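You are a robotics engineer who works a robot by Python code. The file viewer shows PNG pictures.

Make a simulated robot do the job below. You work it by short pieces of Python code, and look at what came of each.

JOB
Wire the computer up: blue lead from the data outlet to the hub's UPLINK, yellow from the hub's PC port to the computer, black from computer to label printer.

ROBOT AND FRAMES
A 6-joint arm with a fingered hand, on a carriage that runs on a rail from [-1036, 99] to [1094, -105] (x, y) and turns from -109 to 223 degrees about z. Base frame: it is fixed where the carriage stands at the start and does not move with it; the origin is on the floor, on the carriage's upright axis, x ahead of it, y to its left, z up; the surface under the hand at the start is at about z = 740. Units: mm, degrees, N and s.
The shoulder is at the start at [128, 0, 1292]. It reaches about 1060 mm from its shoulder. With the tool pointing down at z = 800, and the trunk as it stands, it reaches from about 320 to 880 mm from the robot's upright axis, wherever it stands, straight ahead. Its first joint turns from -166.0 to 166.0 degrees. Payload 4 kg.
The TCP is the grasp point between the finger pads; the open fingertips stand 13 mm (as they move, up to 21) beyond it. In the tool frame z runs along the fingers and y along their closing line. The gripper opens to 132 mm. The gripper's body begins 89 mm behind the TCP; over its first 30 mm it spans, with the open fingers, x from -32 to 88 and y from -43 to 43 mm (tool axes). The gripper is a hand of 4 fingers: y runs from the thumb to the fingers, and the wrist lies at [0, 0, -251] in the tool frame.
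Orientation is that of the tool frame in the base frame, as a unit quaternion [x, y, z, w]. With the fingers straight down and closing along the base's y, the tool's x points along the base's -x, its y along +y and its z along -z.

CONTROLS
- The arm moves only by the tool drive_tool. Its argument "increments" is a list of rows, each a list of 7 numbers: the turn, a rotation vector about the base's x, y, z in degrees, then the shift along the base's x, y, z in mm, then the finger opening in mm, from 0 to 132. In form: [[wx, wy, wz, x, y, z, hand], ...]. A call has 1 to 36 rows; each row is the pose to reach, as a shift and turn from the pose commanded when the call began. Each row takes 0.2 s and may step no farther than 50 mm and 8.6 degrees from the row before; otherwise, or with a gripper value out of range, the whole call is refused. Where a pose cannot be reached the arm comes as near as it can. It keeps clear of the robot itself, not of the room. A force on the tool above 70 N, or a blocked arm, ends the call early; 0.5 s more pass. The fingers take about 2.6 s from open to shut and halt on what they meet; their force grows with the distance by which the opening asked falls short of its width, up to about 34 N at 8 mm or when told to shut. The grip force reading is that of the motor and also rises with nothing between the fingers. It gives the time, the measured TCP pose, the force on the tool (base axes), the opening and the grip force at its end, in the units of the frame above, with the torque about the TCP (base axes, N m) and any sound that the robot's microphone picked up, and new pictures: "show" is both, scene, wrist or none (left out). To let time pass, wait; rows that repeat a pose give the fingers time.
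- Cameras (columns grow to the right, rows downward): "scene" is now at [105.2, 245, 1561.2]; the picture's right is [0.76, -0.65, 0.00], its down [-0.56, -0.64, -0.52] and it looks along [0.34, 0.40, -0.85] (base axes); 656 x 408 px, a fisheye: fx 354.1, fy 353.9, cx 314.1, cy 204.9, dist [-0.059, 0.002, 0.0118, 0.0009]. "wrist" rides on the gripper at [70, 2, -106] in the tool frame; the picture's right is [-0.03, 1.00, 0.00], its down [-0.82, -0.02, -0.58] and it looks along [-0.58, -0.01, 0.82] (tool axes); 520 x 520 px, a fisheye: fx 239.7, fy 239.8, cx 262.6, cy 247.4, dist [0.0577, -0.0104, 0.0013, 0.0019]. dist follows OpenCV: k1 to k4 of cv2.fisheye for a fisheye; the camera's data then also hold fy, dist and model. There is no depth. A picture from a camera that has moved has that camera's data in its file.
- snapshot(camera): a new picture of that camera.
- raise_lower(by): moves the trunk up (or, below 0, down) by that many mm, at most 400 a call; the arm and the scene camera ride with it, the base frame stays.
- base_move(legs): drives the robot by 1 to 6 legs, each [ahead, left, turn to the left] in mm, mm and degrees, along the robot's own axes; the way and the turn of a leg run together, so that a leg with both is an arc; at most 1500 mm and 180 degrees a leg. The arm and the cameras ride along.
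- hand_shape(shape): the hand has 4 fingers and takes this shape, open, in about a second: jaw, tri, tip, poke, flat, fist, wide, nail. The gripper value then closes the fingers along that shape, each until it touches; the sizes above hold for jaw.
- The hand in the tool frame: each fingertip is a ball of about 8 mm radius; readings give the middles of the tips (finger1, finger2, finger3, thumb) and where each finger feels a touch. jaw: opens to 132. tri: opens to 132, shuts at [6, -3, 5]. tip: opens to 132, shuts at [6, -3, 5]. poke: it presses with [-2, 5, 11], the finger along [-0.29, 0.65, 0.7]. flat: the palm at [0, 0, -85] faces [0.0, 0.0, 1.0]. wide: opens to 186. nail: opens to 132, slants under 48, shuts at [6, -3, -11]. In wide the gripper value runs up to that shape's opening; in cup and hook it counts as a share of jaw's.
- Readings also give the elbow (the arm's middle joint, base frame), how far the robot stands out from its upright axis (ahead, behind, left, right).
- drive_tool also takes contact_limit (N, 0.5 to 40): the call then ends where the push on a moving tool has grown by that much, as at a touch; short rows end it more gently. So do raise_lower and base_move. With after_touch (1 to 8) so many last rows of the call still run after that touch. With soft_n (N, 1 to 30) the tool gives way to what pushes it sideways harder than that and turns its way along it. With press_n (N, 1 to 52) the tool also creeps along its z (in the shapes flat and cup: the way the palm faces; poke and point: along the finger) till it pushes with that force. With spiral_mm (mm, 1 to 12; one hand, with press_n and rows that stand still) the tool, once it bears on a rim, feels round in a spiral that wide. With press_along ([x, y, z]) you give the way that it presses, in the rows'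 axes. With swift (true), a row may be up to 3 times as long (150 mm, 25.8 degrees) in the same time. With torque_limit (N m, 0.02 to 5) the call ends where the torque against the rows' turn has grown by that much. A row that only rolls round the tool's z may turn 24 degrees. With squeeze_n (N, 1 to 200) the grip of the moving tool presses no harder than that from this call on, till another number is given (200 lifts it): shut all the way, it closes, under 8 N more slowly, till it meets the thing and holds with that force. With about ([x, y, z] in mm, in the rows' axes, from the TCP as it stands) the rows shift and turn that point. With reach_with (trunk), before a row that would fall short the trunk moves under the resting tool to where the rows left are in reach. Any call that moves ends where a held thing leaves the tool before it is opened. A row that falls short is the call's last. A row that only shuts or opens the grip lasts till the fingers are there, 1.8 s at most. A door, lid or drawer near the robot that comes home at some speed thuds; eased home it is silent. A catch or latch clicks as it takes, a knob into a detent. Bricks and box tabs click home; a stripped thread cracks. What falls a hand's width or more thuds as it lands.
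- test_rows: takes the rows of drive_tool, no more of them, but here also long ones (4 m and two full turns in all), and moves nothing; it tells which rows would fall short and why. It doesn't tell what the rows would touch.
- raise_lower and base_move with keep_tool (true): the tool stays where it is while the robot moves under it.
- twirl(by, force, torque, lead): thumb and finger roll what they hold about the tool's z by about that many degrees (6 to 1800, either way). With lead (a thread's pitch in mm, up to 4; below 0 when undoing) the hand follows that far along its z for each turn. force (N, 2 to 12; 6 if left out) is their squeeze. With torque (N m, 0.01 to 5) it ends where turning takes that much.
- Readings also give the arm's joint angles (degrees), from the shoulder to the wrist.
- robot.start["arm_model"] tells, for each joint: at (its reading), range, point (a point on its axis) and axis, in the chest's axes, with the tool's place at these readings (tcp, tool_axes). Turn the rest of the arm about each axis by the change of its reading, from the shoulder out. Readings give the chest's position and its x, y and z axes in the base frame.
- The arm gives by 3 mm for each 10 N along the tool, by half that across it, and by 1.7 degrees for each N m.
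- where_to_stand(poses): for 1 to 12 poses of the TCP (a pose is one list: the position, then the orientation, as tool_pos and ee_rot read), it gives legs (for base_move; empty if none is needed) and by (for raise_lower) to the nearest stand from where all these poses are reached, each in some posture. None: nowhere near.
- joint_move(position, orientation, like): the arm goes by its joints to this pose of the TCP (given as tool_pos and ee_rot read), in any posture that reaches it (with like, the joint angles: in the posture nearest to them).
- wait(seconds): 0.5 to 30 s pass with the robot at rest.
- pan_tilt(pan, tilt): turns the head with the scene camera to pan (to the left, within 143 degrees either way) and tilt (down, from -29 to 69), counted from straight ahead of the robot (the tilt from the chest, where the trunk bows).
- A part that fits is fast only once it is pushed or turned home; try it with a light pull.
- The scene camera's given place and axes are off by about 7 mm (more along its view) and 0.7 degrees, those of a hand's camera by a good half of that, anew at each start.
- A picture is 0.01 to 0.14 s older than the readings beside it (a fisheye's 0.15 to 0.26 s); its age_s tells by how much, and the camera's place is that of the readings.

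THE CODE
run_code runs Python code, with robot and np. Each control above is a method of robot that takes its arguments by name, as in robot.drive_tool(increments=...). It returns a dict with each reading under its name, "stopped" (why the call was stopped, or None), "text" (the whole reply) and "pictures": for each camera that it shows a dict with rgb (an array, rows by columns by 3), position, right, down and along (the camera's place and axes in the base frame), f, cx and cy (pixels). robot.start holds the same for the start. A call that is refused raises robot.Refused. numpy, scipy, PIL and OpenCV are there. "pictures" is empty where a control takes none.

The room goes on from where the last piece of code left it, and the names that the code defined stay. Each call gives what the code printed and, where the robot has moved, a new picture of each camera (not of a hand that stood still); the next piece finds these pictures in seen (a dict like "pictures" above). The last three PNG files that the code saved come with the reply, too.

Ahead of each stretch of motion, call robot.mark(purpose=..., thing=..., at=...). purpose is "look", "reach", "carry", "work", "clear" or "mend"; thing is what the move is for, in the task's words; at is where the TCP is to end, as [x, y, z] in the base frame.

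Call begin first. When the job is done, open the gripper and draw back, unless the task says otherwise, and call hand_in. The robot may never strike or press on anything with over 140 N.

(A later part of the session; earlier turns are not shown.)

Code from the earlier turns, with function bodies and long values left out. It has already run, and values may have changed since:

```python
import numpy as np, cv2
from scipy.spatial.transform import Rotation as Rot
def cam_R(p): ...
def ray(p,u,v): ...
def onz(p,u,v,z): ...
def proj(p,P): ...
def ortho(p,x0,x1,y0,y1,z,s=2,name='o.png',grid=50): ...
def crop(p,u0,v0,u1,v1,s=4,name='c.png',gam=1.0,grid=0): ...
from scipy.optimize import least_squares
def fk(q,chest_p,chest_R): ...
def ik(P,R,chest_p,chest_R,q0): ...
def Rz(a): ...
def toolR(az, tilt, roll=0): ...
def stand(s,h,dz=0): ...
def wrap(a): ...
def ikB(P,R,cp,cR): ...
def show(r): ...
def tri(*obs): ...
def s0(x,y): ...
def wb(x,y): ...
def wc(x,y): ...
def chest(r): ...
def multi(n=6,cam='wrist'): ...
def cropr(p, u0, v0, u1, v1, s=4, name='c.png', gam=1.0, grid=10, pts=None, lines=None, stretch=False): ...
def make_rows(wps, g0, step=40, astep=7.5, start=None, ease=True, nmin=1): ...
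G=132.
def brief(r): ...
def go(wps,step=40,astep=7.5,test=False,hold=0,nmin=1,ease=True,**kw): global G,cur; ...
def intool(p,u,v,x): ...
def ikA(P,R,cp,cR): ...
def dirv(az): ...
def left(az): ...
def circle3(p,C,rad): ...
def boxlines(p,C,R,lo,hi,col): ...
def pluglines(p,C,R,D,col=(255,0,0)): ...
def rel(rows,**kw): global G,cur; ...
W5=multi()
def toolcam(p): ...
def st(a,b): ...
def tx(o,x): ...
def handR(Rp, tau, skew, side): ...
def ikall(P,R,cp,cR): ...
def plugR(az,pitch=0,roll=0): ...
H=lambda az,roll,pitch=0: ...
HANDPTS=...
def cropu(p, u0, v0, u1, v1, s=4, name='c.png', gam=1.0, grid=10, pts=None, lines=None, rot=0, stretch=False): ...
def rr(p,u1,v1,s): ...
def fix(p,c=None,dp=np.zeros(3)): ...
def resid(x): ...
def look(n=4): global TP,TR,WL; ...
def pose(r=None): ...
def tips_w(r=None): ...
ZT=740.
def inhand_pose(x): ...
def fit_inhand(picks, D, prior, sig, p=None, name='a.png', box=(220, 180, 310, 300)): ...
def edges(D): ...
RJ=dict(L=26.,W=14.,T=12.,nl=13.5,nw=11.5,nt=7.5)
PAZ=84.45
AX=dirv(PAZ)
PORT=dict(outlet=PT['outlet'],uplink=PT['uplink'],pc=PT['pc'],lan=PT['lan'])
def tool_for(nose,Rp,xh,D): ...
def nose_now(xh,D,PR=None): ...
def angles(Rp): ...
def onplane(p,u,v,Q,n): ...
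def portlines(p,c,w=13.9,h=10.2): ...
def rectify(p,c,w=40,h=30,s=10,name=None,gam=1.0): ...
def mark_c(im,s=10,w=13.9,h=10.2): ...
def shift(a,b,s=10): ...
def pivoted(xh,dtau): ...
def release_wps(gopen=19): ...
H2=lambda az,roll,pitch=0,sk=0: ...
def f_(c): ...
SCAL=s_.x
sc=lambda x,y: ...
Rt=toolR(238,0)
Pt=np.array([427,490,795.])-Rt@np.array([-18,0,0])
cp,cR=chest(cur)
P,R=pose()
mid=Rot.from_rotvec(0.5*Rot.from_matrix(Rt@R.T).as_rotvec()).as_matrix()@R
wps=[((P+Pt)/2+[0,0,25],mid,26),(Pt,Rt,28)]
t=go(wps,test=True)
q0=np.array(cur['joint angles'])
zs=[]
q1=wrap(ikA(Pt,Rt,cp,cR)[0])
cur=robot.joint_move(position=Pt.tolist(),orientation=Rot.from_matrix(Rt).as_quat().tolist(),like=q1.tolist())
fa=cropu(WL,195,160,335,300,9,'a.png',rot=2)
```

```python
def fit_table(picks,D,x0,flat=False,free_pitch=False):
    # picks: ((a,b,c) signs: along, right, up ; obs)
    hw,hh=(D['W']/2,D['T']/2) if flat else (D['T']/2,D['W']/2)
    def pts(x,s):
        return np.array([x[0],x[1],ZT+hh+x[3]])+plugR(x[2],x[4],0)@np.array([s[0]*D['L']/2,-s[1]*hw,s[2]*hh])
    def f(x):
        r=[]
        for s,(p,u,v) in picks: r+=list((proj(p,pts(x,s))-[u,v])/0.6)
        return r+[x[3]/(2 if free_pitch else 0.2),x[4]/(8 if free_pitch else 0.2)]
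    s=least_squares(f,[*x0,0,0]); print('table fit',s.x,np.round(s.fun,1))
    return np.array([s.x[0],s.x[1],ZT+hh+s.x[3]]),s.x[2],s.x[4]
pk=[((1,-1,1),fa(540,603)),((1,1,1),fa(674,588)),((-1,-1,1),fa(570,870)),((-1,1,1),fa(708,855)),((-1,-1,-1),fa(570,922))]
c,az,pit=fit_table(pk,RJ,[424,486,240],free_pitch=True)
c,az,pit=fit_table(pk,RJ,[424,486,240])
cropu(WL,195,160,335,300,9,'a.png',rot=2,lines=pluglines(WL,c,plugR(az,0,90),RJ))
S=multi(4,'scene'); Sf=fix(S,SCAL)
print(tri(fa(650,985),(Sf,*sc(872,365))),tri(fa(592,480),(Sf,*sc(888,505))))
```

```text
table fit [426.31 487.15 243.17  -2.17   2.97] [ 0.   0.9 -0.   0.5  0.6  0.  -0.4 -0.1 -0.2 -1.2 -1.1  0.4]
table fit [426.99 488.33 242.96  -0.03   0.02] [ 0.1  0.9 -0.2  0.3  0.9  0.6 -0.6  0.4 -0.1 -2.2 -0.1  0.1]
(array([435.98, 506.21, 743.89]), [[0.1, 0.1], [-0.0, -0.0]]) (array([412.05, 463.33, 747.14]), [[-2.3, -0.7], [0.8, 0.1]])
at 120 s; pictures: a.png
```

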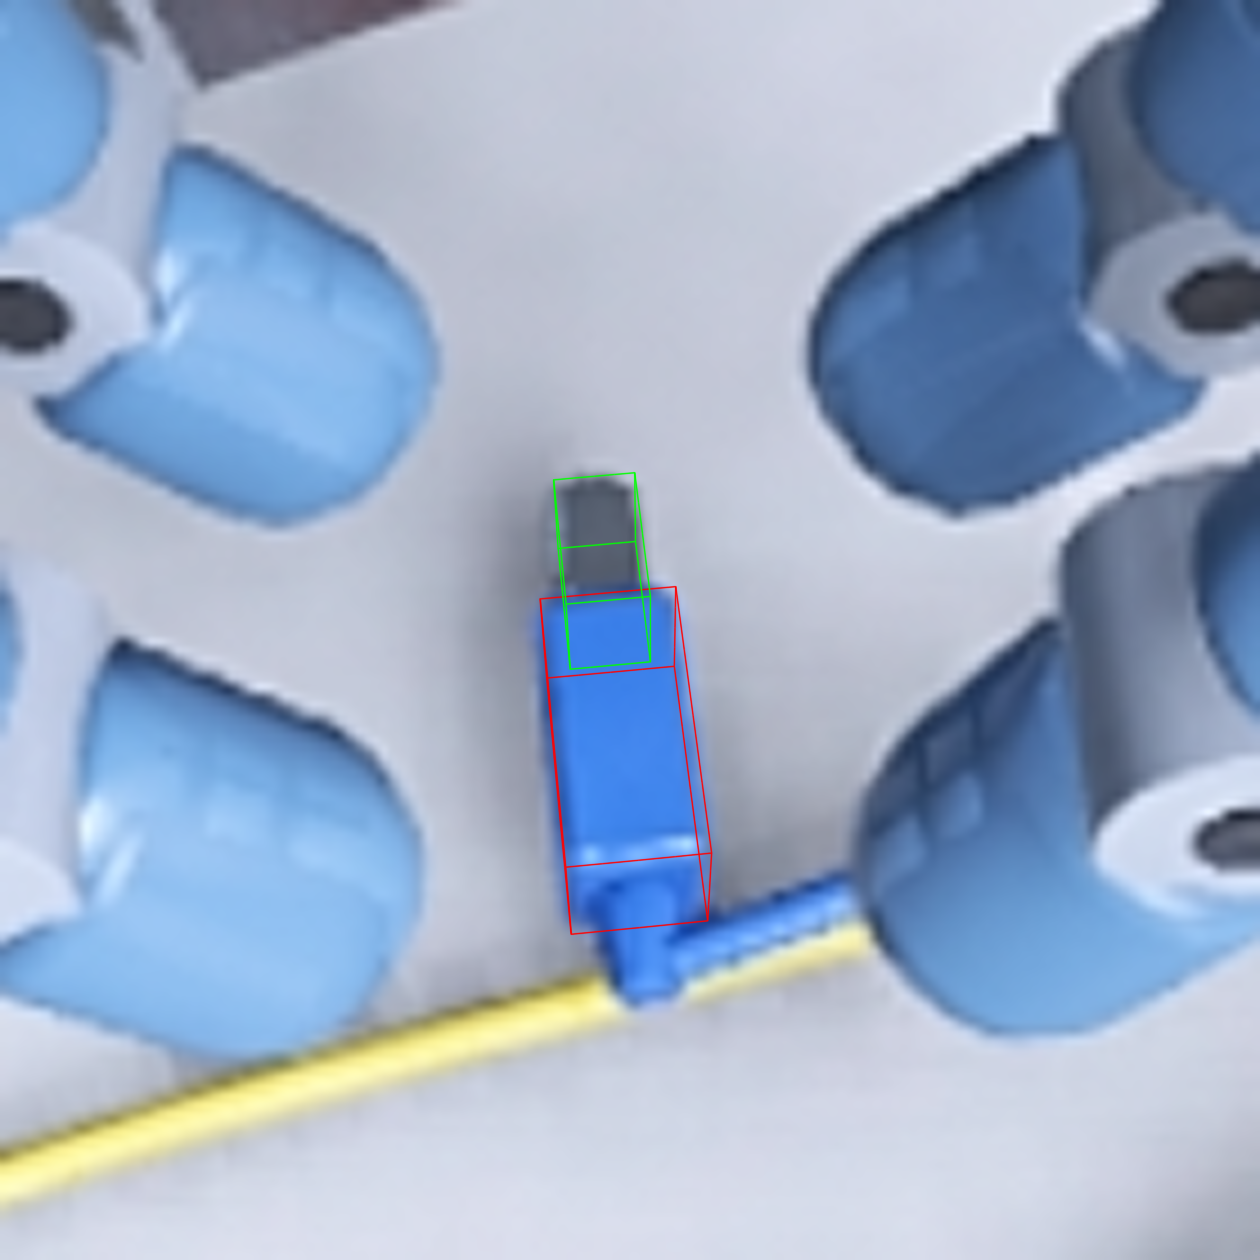

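```python
Rt=toolR(az,0); tipL=np.array([-18,20.3,5.2])
ball=c+left(az)*3+dirv(az)*0.5; ball[2]=ZT+14.5+8.4
Pt=ball-Rt@tipL; print(Pt)
robot.mark(purpose='reach',thing='blue lead, second plug',at=Pt.tolist())
wps=[(Pt+[0,0,18],Rt,G),(Pt+[0,0,4],Rt,G)]
go(wps,step=14,hold=1)
look(); L=[(circle3(WL,t,8.4),(255,255,0)) for t in tips_w()]+pluglines(WL,c,plugR(az,0,90),RJ)
fa=cropu(WL,230,180,350,300,10,'a.png',rot=2,lines=L); print(TP,tips_w()[1],ball)
```

```text
[419.53 511.78 768.1 ]
stopped: None | time: 121.2 | tool_pos: [420.0, 512.7, 771.6] | ee_rot: [0.852, 0.524, 0.001, -0.001] | wrist_force: [0.5, 0.2, -1.0] | wrist_torque: [-0.01, -0.04, 0.01] | finger_gap: 23.6 | finger_force: 0.1 | joint angles: [37.3, 59.5, 0.0, 118.7, 0.0, 1.6, 73.5]
  * joints allow a turn about the tool's z of [140.0, -280.0]
  tips [[18.7, 19.9, 4.2], [-17.9, 20.4, 5.8], [-18.0, -20.5, 5.6], [17.7, -19.4, 4.6]]
[419.23 512.99 773.44] [429.41 487.84 767.61] [429.43 486.52 762.9 ]
at 121 s; pictures: scene, wrist, a.png
```

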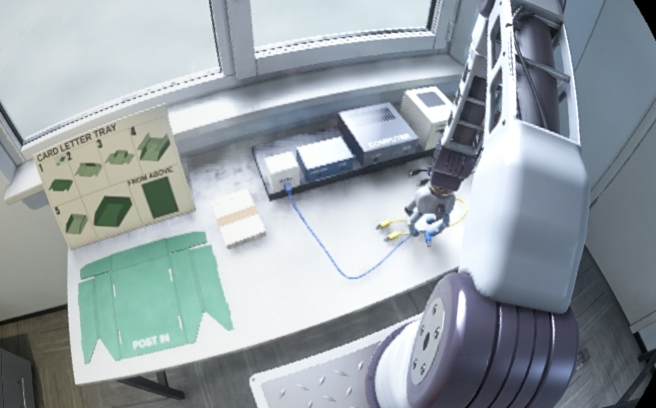

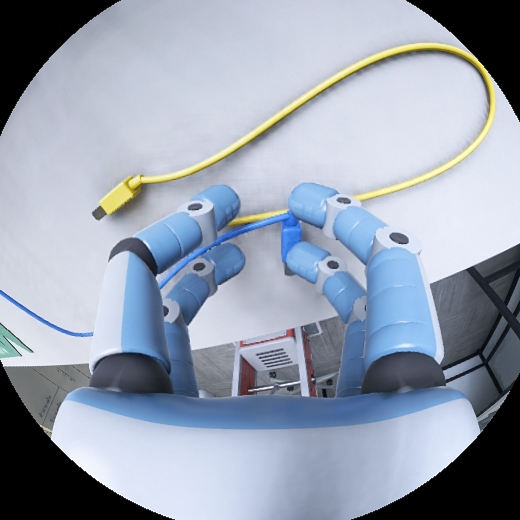

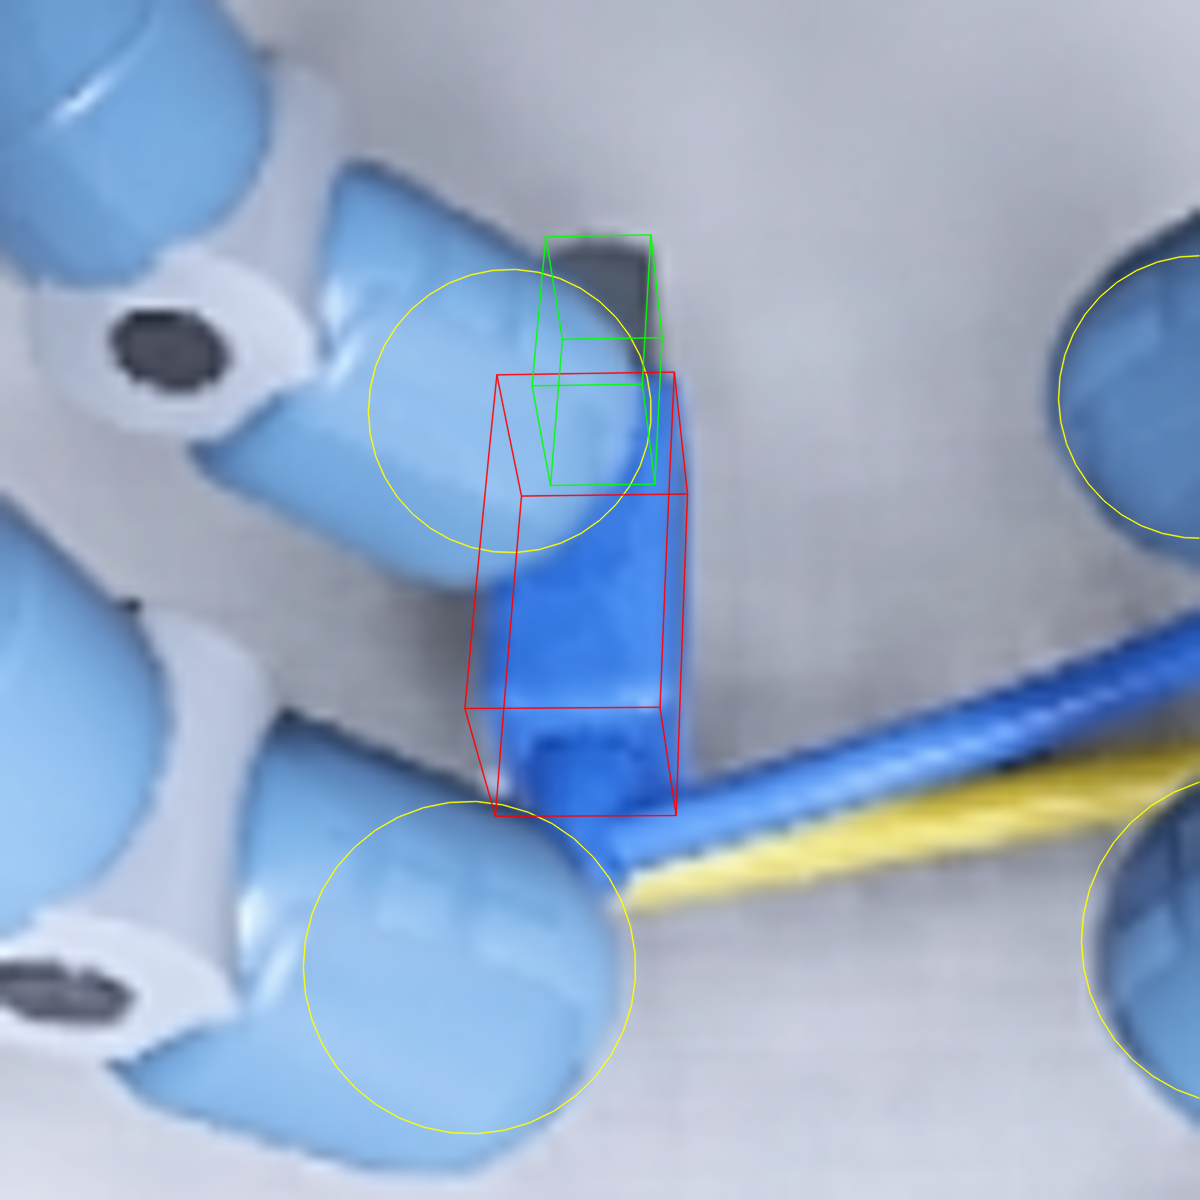

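```python
robot.mark(purpose='work',thing='blue plug: roll it flat',at=(Pt+left(az)*24).tolist())
s_=-left(az)*0.8
rel([[0,0,0,*s_[:2],-2,G]]+[[0,0,0,*s_[:2],-z_,G] for z_ in (3.5,4.5,5.3,6.0,6.0,6.0)])
look(); fa=cropu(WL,230,180,350,300,10,'a.png',rot=2); print(TP,tips_w()[1])
```

```text
stopped: None | time: 122.9 | tool_pos: [421.7, 511.5, 767.1] | ee_rot: [0.852, 0.524, 0.001, -0.001] | wrist_force: [-0.3, -0.1, 4.7] | wrist_torque: [-0.17, -0.07, 0.04] | finger_gap: 23.7 | finger_force: 0.1 | joint angles: [37.3, 60.1, 0.0, 118.4, -0.7, 1.4, 74.4]
  * mean force [0.62, 0.08, 4.61]
  * touch [None, [-18.8, 18.5, 13.4], None, None]
  * joints allow a turn about the tool's z of [200.0, -330.0]
  tips [[18.7, 19.9, 4.2], [-18.1, 19.3, 4.8], [-18.0, -20.5, 5.6], [17.7, -19.4, 4.6]]
[420.72 513.04 768.56] [429.79 488.18 763.77]
at 123 s; pictures: scene, wrist, a.png
```

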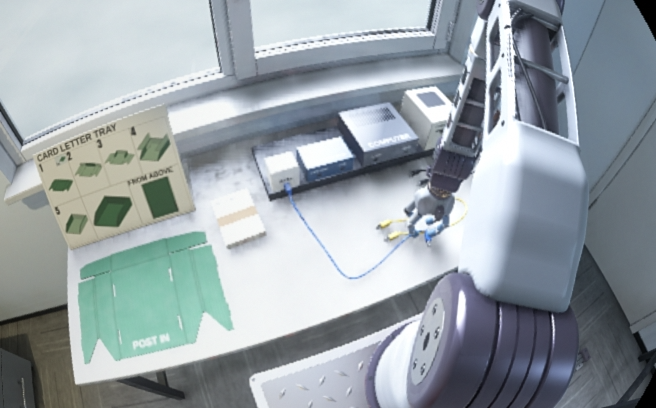

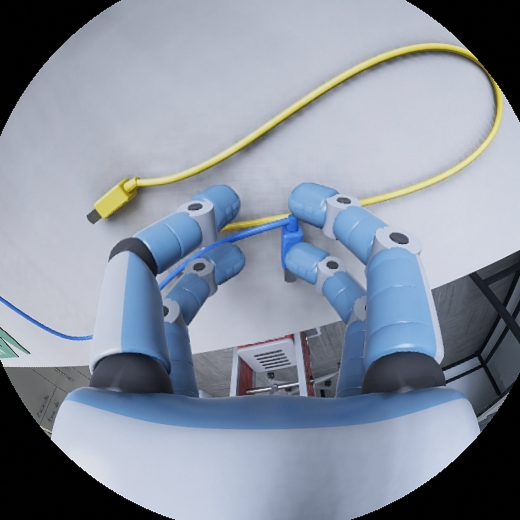

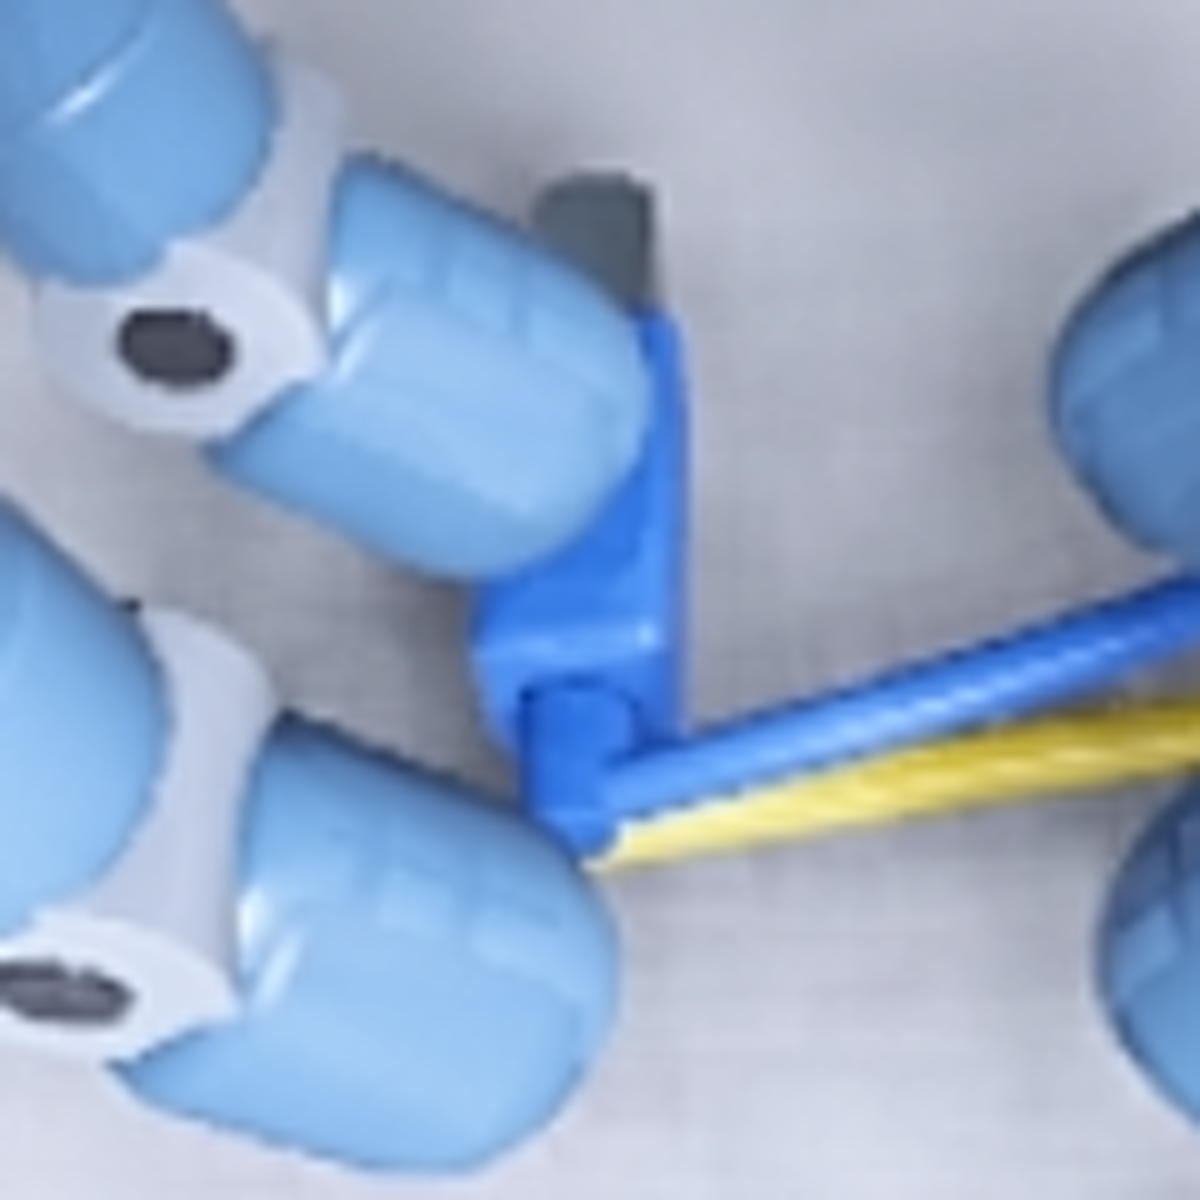

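```python
Lf=left(az)
rel([[0,0,0,*(Lf*y_)[:2],z_,G] for y_,z_ in ((2,0.3),(5,0.6),(8,0.6),(11,0.4),(11,0.4),(11,0.4))])
look(); fa=cropu(WL,230,180,350,300,10,'a.png',rot=2); print(TP,tips_w()[1])
```

```text
stopped: None | time: 124.6 | tool_pos: [427.9, 506.9, 767.1] | ee_rot: [0.852, 0.524, 0.001, -0.001] | wrist_force: [0.0, -0.7, 0.7] | wrist_torque: [-0.05, -0.01, 0.02] | finger_gap: 24.3 | finger_force: 0.0 | joint angles: [38.6, 60.4, 0.0, 117.9, -0.6, 1.6, 72.8]
  * mean force [0.43, -0.26, 1.04]
  * touch [None, [-20.1, 20.3, 13.8], None, None]
  * joints allow a turn about the tool's z of [140.0, -280.0]
  tips [[18.7, 19.9, 4.2], [-17.9, 22.0, 4.9], [-18.0, -20.5, 5.6], [17.7, -19.4, 4.6]]
[428.84 507.9  766.35] [440.48 482.03 761.49]
at 125 s; pictures: scene, wrist, a.png
```

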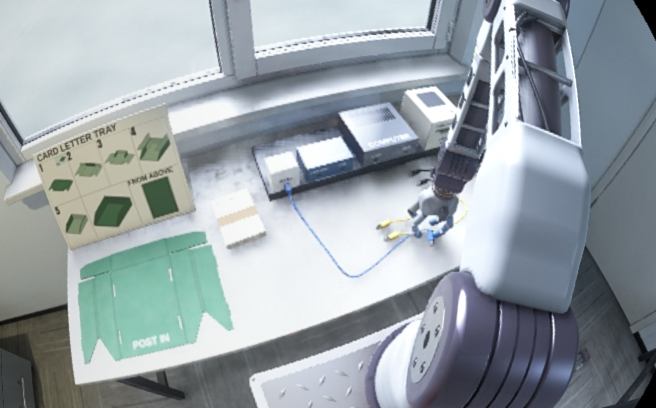

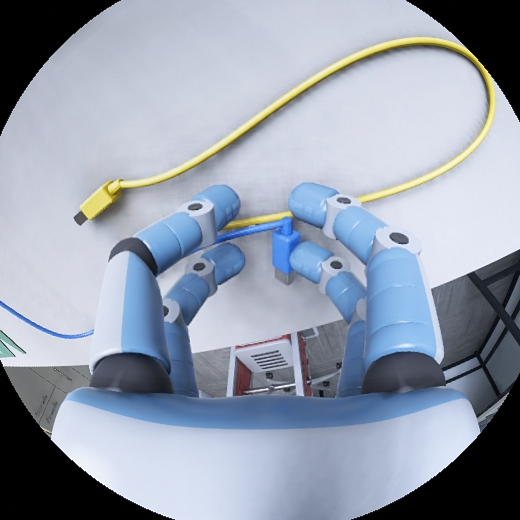

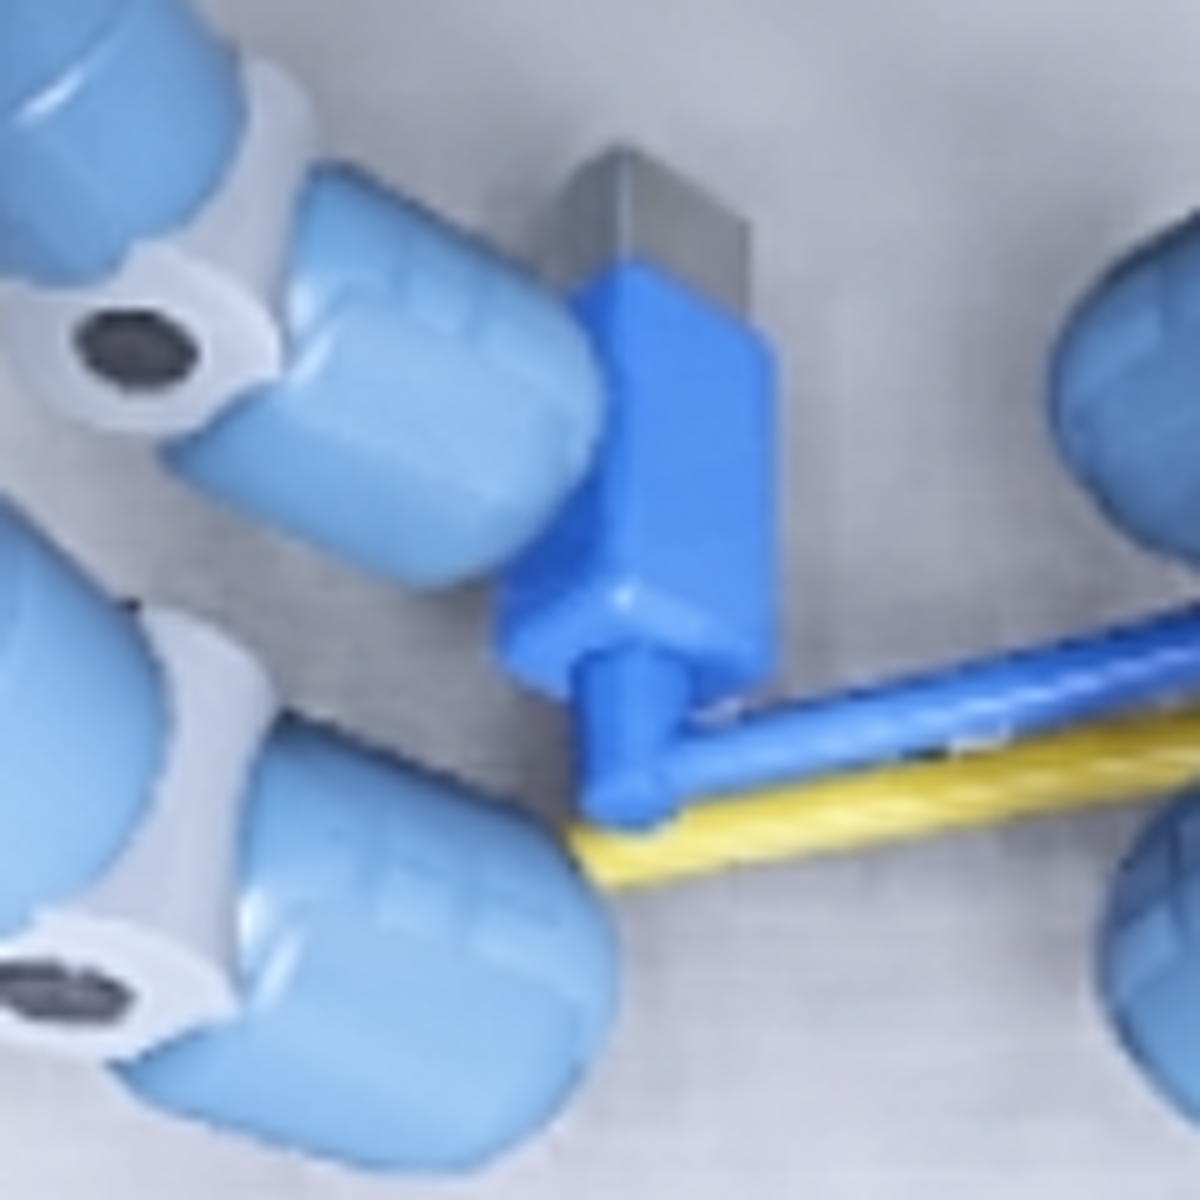

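```python
rel([[0,0,0,*(Lf*y_)[:2],z_,G] for y_,z_ in ((1.5,-1.2),(4,-2.8),(7,-4.8),(10,-6.8),(13,-8),(14,-8))])
look(); fa=cropu(WL,215,180,335,300,10,'a.png',rot=2); print(TP,tips_w()[1])
```

```text
stopped: None | time: 126.2 | tool_pos: [441.8, 501.0, 759.2] | ee_rot: [0.852, 0.524, 0.001, -0.001] | wrist_force: [0.3, -0.6, 0.3] | wrist_torque: [0.0, -0.01, 0.02] | finger_gap: 23.5 | finger_force: 0.1 | joint angles: [40.4, 61.5, 0.0, 116.6, -0.1, 1.8, 70.6]
  * joints allow a turn about the tool's z of [140.0, -270.0]
  tips [[18.7, 19.9, 4.2], [-17.9, 20.3, 6.2], [-18.0, -20.5, 5.6], [17.7, -19.4, 4.6]]
[442.22 502.31 758.8 ] [452.26 477.18 752.56]
at 126 s; pictures: scene, wrist, a.png
```

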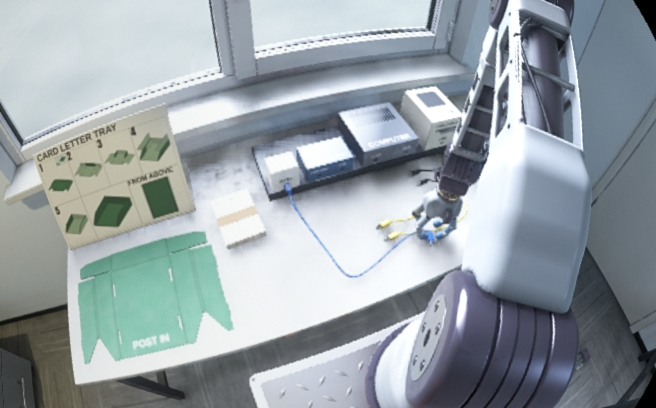

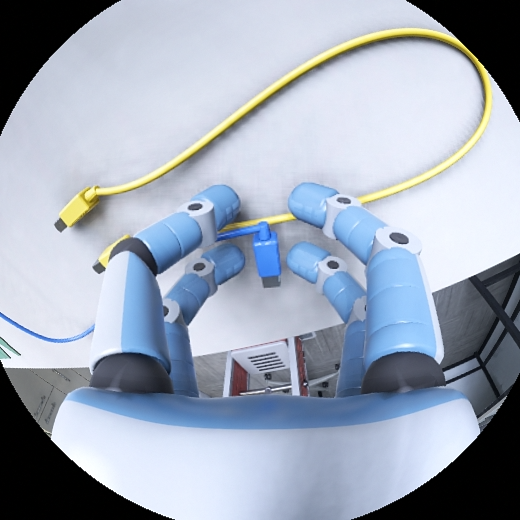

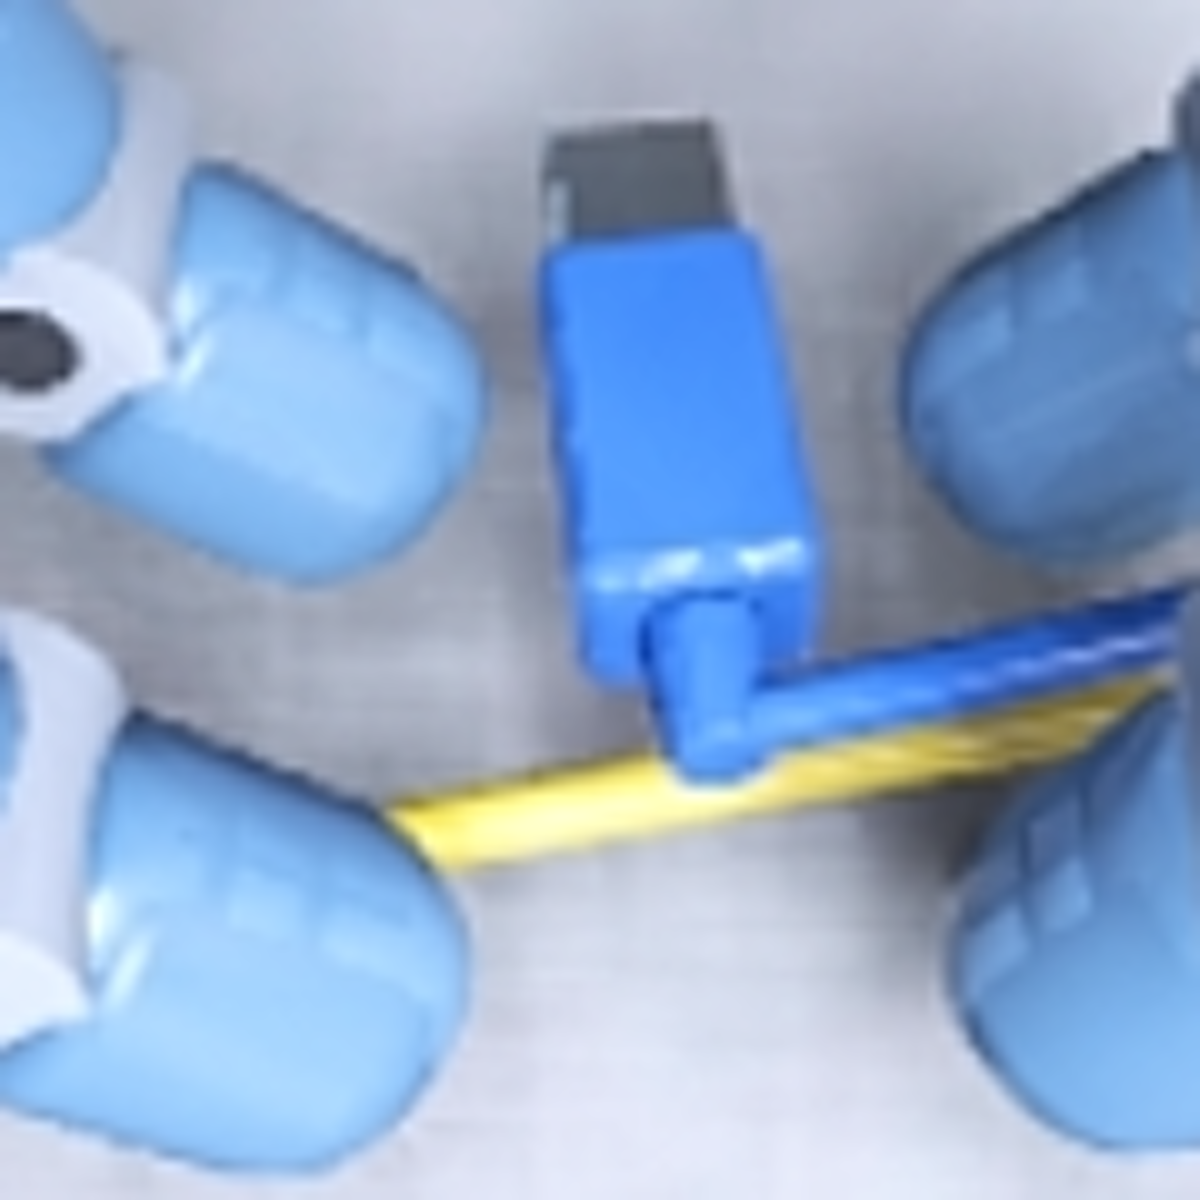

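```python
pk=[((1,-1,1),fa(541,256)),((1,1,1),fa(760,228)),((-1,-1,1),fa(577,582)),((-1,1,1),fa(822,552)),((-1,-1,-1),fa(585,688))]
RJ=dict(L=26.,W=14.6,T=12.,nl=13.,nw=11.7,nt=7.8)
c,az2,pit=fit_table(pk,RJ,[440,481,246],flat=True)
for t in tips_w(): print('tip rel',(t-c)@dirv(az2),(t-c)@left(az2),t[2]-ZT)
for xy in ((545,135),(713,118)): t=onz(*fa(*xy),c[2]+3.9); print('nose',(t-c)@dirv(az2),(t-c)@left(az2))
Rt=toolR(az2,0); pin=c-dirv(az2)*3.5; pin[2]=ZT+9.2
Pt=pin-Rt@np.array([-18,-0.4,5.0]); print(Pt,TP)
robot.mark(purpose='reach',thing='blue lead, second plug',at=Pt.tolist())
rows=make_rows([(Pt,Rt,24)],G,step=3,astep=3,ease=False); l=rows[-1]
rows+=[l[:6]+[g_] for g_ in (16,6.5,6.5)]
rel(rows)
look(); fa=cropu(WL,215,180,335,300,10,'a.png',rot=2); print(TP)
```

```text
table fit [434.89 483.96 249.65  -0.09  -0.07] [ 1.1  2.1 -0.7  1.2  0.6 -0.6 -1.2 -0.9  0.2 -1.1 -0.5 -0.3]
tip rel -36.093165162034104 22.37449614184611 14.618350710227219
tip rel 0.3150189802642723 18.640127212511498 12.564423700785937
tip rel -4.190163445632996 -21.910264159046093 13.180127300657091
tip rel -39.53628655104104 -16.78729345481799 14.23215039021295
nose 24.47096951170374 5.757647451861732
nose 24.521249294216123 -5.542866803643956
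[442.74 503.98 754.2 ] [442.22 502.31 758.8 ]
stopped: None | time: 129.5 | tool_pos: [443.3, 502.7, 753.5] | ee_rot: [0.82, 0.572, 0.001, 0.0] | wrist_force: [0.0, -0.2, -0.2] | wrist_torque: [0.01, 0.0, 0.01] | finger_gap: 9.6 | finger_force: 15.5 | joint angles: [40.3, 62.3, 0.0, 115.9, -1.9, 1.7, 66.2]
  * mean force [0.06, -0.26, -0.04]
  * touch [None, [-19.3, 7.7, 4.2], [-17.8, -8.7, 3.9], None]
  * joints allow a turn about the tool's z of [140.0, -260.0]
  tips [[18.2, 3.8, 0.7], [-18.1, 12.4, 4.1], [-18.4, -12.8, 3.9], [17.8, -8.6, 2.5]]
[441.7  502.5  754.94]
at 130 s; pictures: scene, wrist, a.png
```

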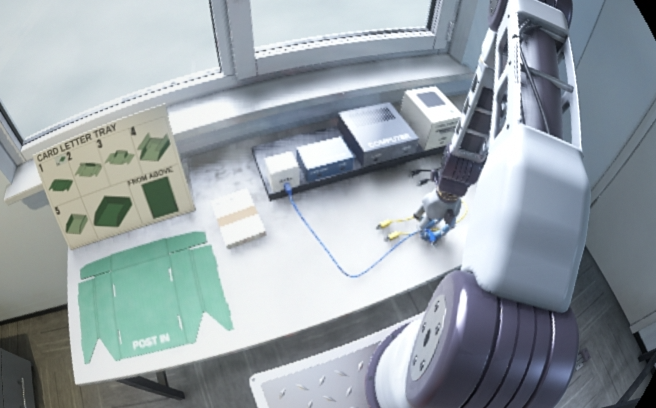

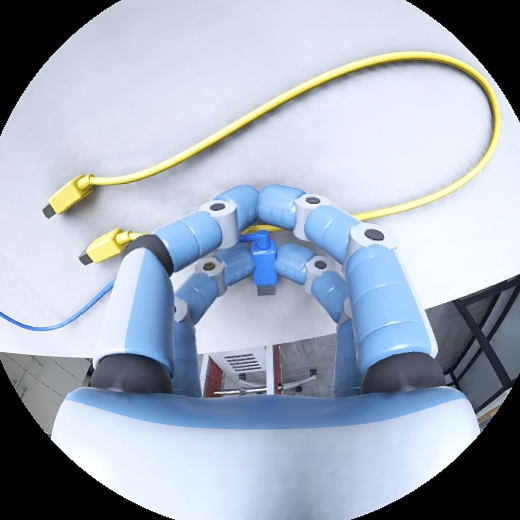

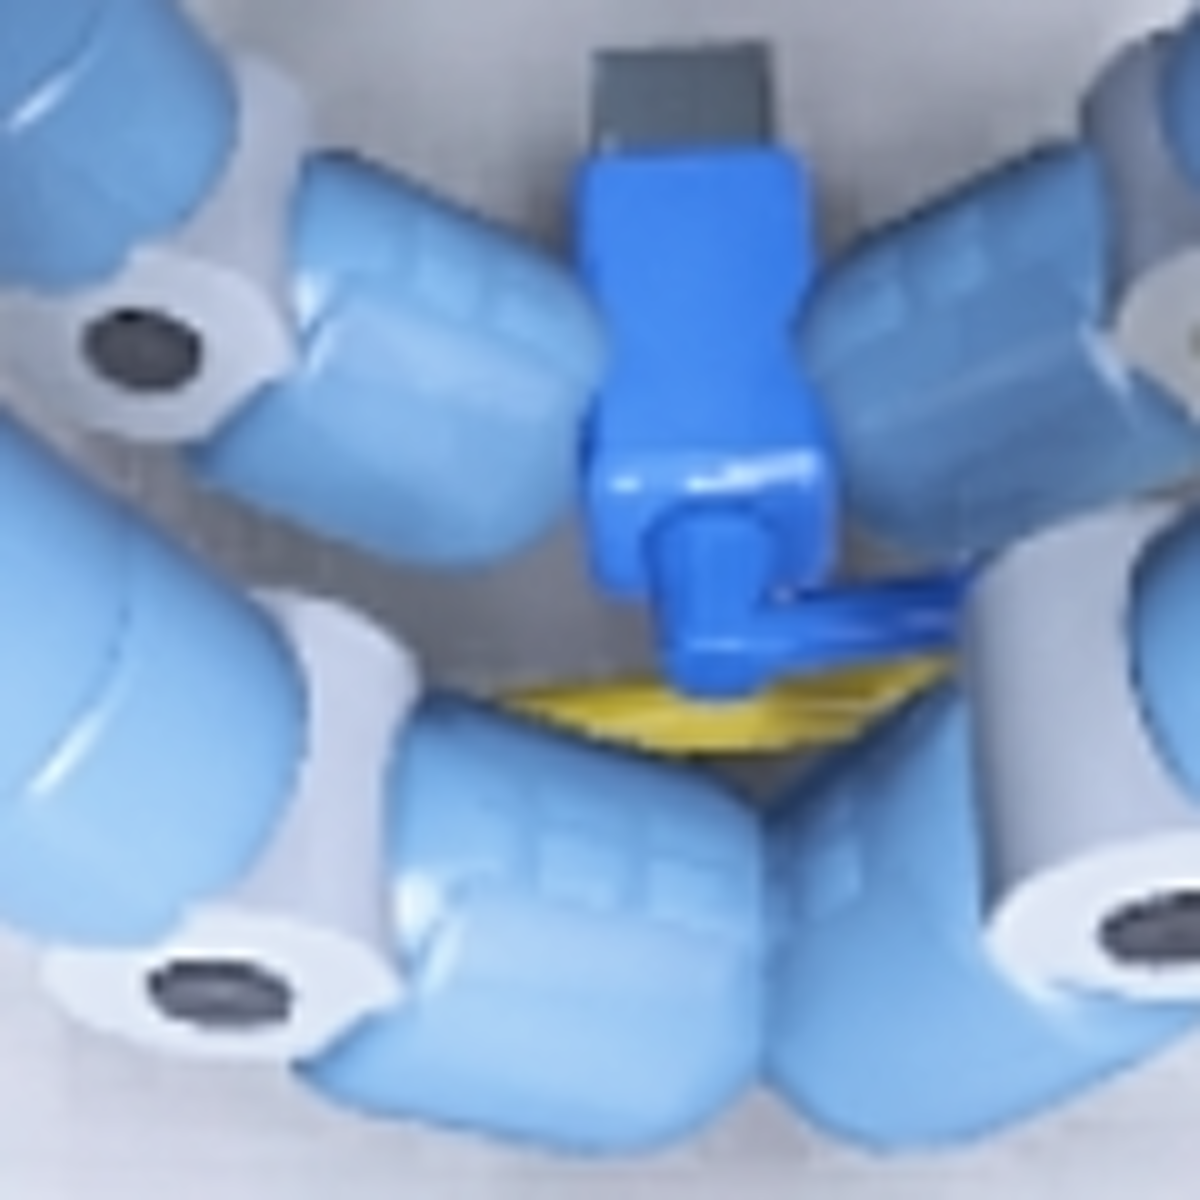

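```python
RUP=np.array([[-1,0,0],[0,1,0],[0,0,-1.]])
class Hold:
    def __init__(s,C,R,D): s.C=np.array(C,float); s.R=R; s.D=D
    def nose_t(s): return s.C+s.R@np.array([s.D['L']/2+s.D['nl'],0,0])
    def tool(s,nose,Rp): R=Rp@s.R.T; return np.array(nose,float)-R@s.nose_t(),R
    def now(s,PR=None): P,R=PR or pose(); return P+R@s.nose_t(),R@s.R
def fit_hold(picks,h,sigC,sigR,name='a.png',box=(215,180,335,310),rot=2,s=9):
    T=fix(toolcam(W5))
    def PR(x): return h.C+x[:3],h.R@Rot.from_rotvec(x[3:],degrees=True).as_matrix()
    def f(x):
        C,R=PR(x); r=[]
        for Q,(pp,u,v) in picks:
            Q=np.array(Q,float)
            if Q.ndim==1: r+=list((proj(T,C+R@Q)-[u,v])/0.5)
            else:
                A,B=proj(T,C+Q@R.T); d=(B-A)/np.linalg.norm(B-A); r.append((d[0]*(v-A[1])-d[1]*(u-A[0]))/0.35)
        return np.r_[r,x[:3]/np.array(sigC),x[3:]/np.array(sigR)]
    o=least_squares(f,np.zeros(6)); print('hold fit',o.x,'res',np.round(o.fun,1))
    C,R=PR(o.x); T['rgb']=picks[0][1][0]['rgb']; cropu(T,*box,s,name,rot=rot,lines=pluglines(T,C,R,h.D)); return Hold(C,R,h.D)
def flatpts(D):
    hl,hw,ht=D['L']/2,D['W']/2,D['T']/2
    return dict(FL=[hl,hw,ht],FR=[hl,-hw,ht],RL=[-hl,hw,ht],RR=[-hl,-hw,ht],BL=[-hl,hw-.5,-ht+.5],NL=[hl+D['nl']-1.3,D['nw']/2-.2,D['nt']/2],NR=[hl+D['nl']-1.3,-D['nw']/2+.2,D['nt']/2],REL=[-hl-8,0,0])
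F=flatpts(RJ)
h0=Hold([-21.5,-0.3,8.2],RUP,RJ)
picks=[(F['FL'],fa(577,157)),(F['FR'],fa(810,146)),(F['RL'],fa(588,490)),(F['RR'],fa(836,472)),(F['BL'],fa(594,598)),(F['NL'],fa(592,49)),(F['NR'],fa(773,42))]
hold=fit_hold(picks,h0,[3,3,0.4],[0.5,0.5,5]); print(hold.C)
n0,Rp0=hold.now(); a0=angles(Rp0); print(n0,a0)
port=PORT['uplink']+[0,0,1.0]
P0,R0=pose()
Pe,Re=hold.tool(port-AX*35+[0,0,1],plugR(PAZ,0,0))
azs=a0[0]; aze=PAZ+360
wps=[(P0+[0,0,22],R0,2)]
for t,zz in ((0.25,812),(0.5,828),(0.75,822)):
    wps.append((np.r_[(P0+(Pe-P0)*t)[:2]+np.array([-12,-22])*np.sin(np.pi*t),zz],Rz((aze-azs)*t)@R0,2))
wps.append((Pe,Re,2))
t=go(wps,step=20,astep=8.4,test=True)
```

```text
hold fit [-1.14  0.39  0.2   0.05  0.29  1.87] res [ 0.5  0.9  0.5  0.4  1.5  0.4 -1.2 -1.  -0.9 -0.7 -1.3  0.3  0.8  0.1 -0.4  0.1  0.5  0.1  0.6  0.4]
[-22.64   0.09   8.4 ]
[425.62 456.59 746.45] [251.45  -0.24   0.16]
28 would fall short: row 26, 27, 28 (row 26: joint 6 at its end (1 is at the shoulder); short by 4.0 mm and 86.0 degrees; another posture of the arm reaches the last pose; with reach_with the robot looks for a place from which the rows are in reach)
fingertips at the last pose, as now bent (base frame): [[237.0, 661.0, 797.0], [232.0, 698.0, 794.0], [257.0, 695.0, 794.0], [248.0, 660.0, 795.0]]
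at 130 s; pictures: scene, wrist, a.png
```

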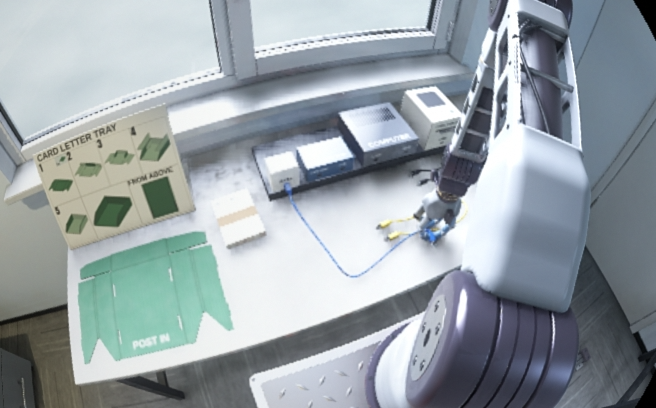

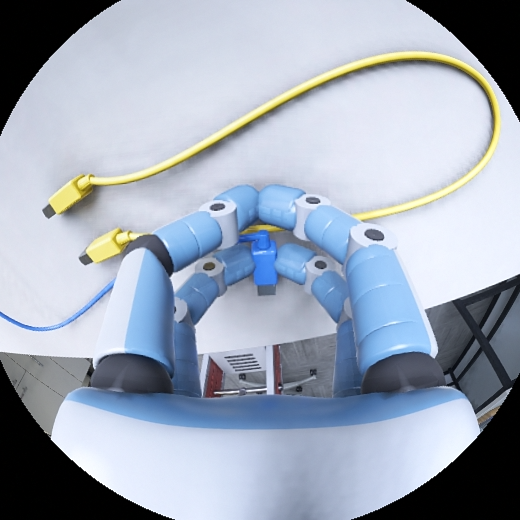

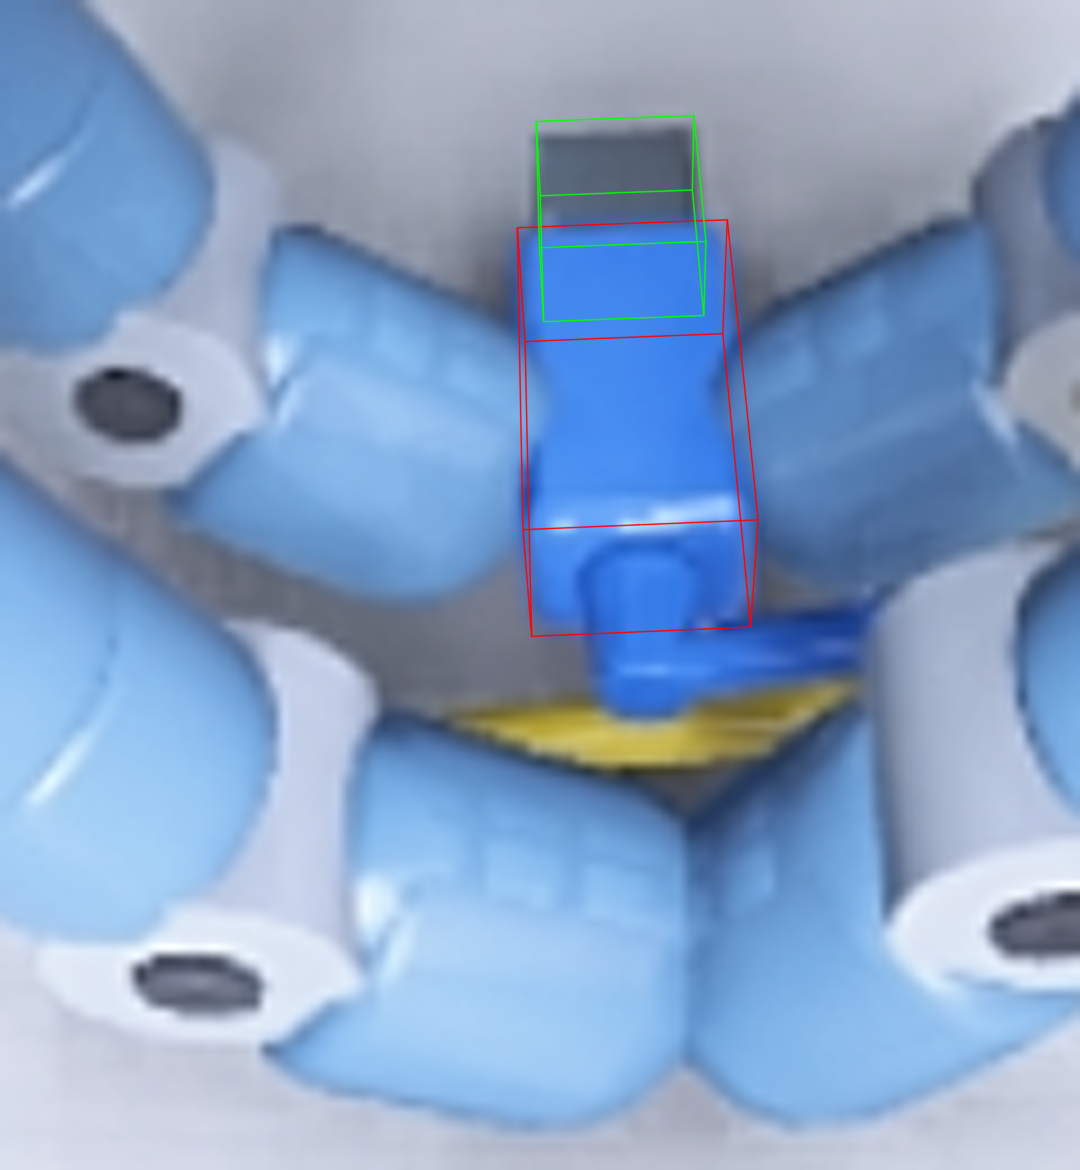

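```python
def qpath(rows,P0,R0,q=None):
    cp,cR=chest(cur); q=np.array(cur['joint angles']) if q is None else q; out=[]
    for r_ in rows:
        q,e=ik(P0+np.array(r_[3:6]),Rot.from_rotvec(r_[:3],degrees=True).as_matrix()@R0,cp,cR,q); out.append(np.r_[q[[0,1,3,4,5,6]],e])
    return np.array(out)
wps=[(P0+[2,2,22],R0,2)]
for t,zz in ((0.25,812),(0.5,828),(0.75,822)):
    p_=np.r_[(P0+(Pe-P0)*t)[:2]+np.array([8,14])*np.sin(np.pi*t),zz]
    u=p_-chest(cur)[0]; u[2]=0; u/=np.linalg.norm(u)
    lean=Rot.from_rotvec(np.cross([0,0,1],u)*np.radians(5*np.sin(np.pi*t))).as_matrix()
    wps.append((p_,lean@Rz((aze-azs)*t)@R0,2))
wps.append((Pe,Re,2))
print(qpath(make_rows(wps,G,20,8.4),P0,R0).round(0)[::2])
t=go(wps,step=20,astep=8.4,test=True)
```

```text
[[ 40.  61. 117.  -3.   3.  67.   0.]
 [ 39.  58. 117.   0.   5.  57.   0.]
 [ 36.  57. 117.   1.   8.  44.   0.]
 [ 33.  56. 116.   0.  11.  33.   0.]
 [ 31.  55. 115.  -0.  13.  22.   0.]
 [ 28.  55. 115.   0.  15.   9.   0.]
 [ 26.  54. 114.   0.  16.  -3.   0.]
 [ 23.  54. 113.  -0.  18. -15.   0.]
 [ 21.  54. 112.  -0.  18. -26.   0.]
 [ 19.  55. 112.  -0.  18. -39.   0.]
 [ 16.  55. 111.   0.  17. -51.   0.]
 [ 14.  56. 111.  -0.  16. -63.   0.]
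 [ 12.  56. 111.  -1.  15. -74.   0.]
 [ 10.  57. 110.  -1.  13. -87.   0.]
 [  8.  58. 110.  -0.  12. -96.   0.]]
29 would fall short: row 27, 28, 29 (row 27: joint 6 at its end (1 is at the shoulder); short by 3.0 mm and 90.0 degrees; another posture of the arm reaches the last pose; with reach_with the robot looks for a place from which the rows are in reach)
fingertips at the last pose, as now bent (base frame): [[237.0, 661.0, 797.0], [232.0, 698.0, 794.0], [257.0, 695.0, 794.0], [248.0, 660.0, 795.0]]
at 130 s; pictures: scene, wrist
```

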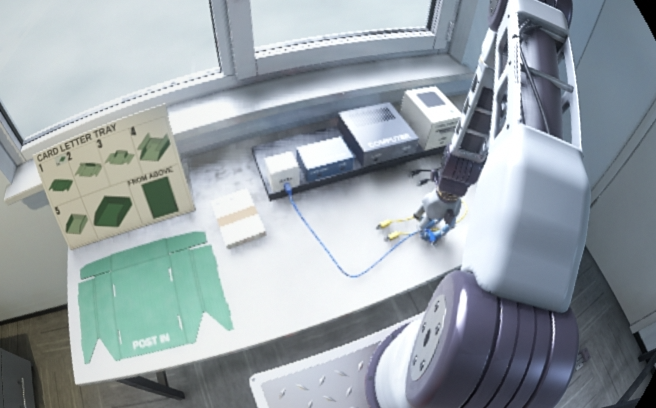

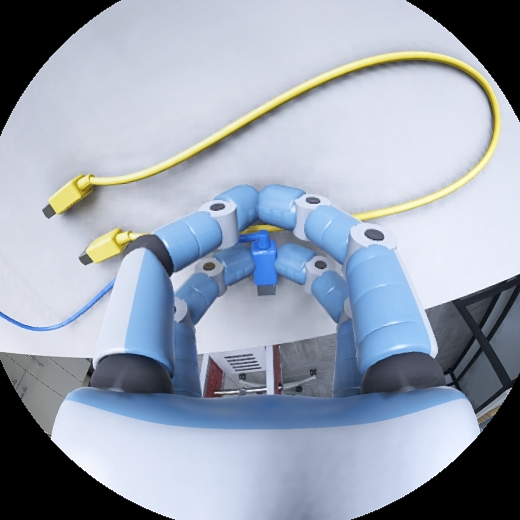

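```python
_mr=make_rows
def make_rows(*a,**k):
    rows=_mr(*a,**k); prev=np.zeros(3)
    for r_ in rows:
        v=np.array(r_[:3]); n=np.linalg.norm(v)
        if n>90:
            alt=v-360*v/n
            if np.linalg.norm(alt-prev)<np.linalg.norm(v-prev): v=alt
        r_[:3]=[float(x) for x in v]; prev=v
    return rows
t=go(wps,step=20,astep=8.4,test=True)
if 'every row' in t['text']:
    robot.mark(purpose='carry',thing="blue lead, second plug to the hub's UPLINK",at=Pe.tolist())
    go(wps,step=20,astep=8.4,hold=1)
    look(); fa=cropu(WL,205,215,325,355,9,'a.png',rot=2,gam=0.8,lines=portlines(WL,port))
```

```text
29 every row is in reach
fingertips at the last pose, as now bent (base frame): [[237.0, 661.0, 797.0], [232.0, 698.0, 794.0], [257.0, 695.0, 794.0], [248.0, 660.0, 795.0]]
stopped: None | time: 135.8 | tool_pos: [241.2, 678.5, 799.1] | ee_rot: [-0.659, 0.752, -0.001, 0.001] | wrist_force: [-0.6, 0.3, -0.6] | wrist_torque: [0.01, 0.0, 0.01] | finger_gap: 9.8 | finger_force: 33.8 | joint angles: [8.1, 57.9, 0.0, 109.7, -1.1, 12.3, -95.2]
  * touch [None, [-18.3, 7.3, 4.0], [-17.8, -7.7, 4.1], None]
  * joints allow a turn about the tool's z of [270.0, -80.0]
  tips [[17.9, 1.7, 1.3], [-18.2, 10.9, 3.5], [-17.7, -12.0, 4.2], [17.9, -7.1, 2.1]]
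at 136 s; pictures: scene, wrist, a.png
```

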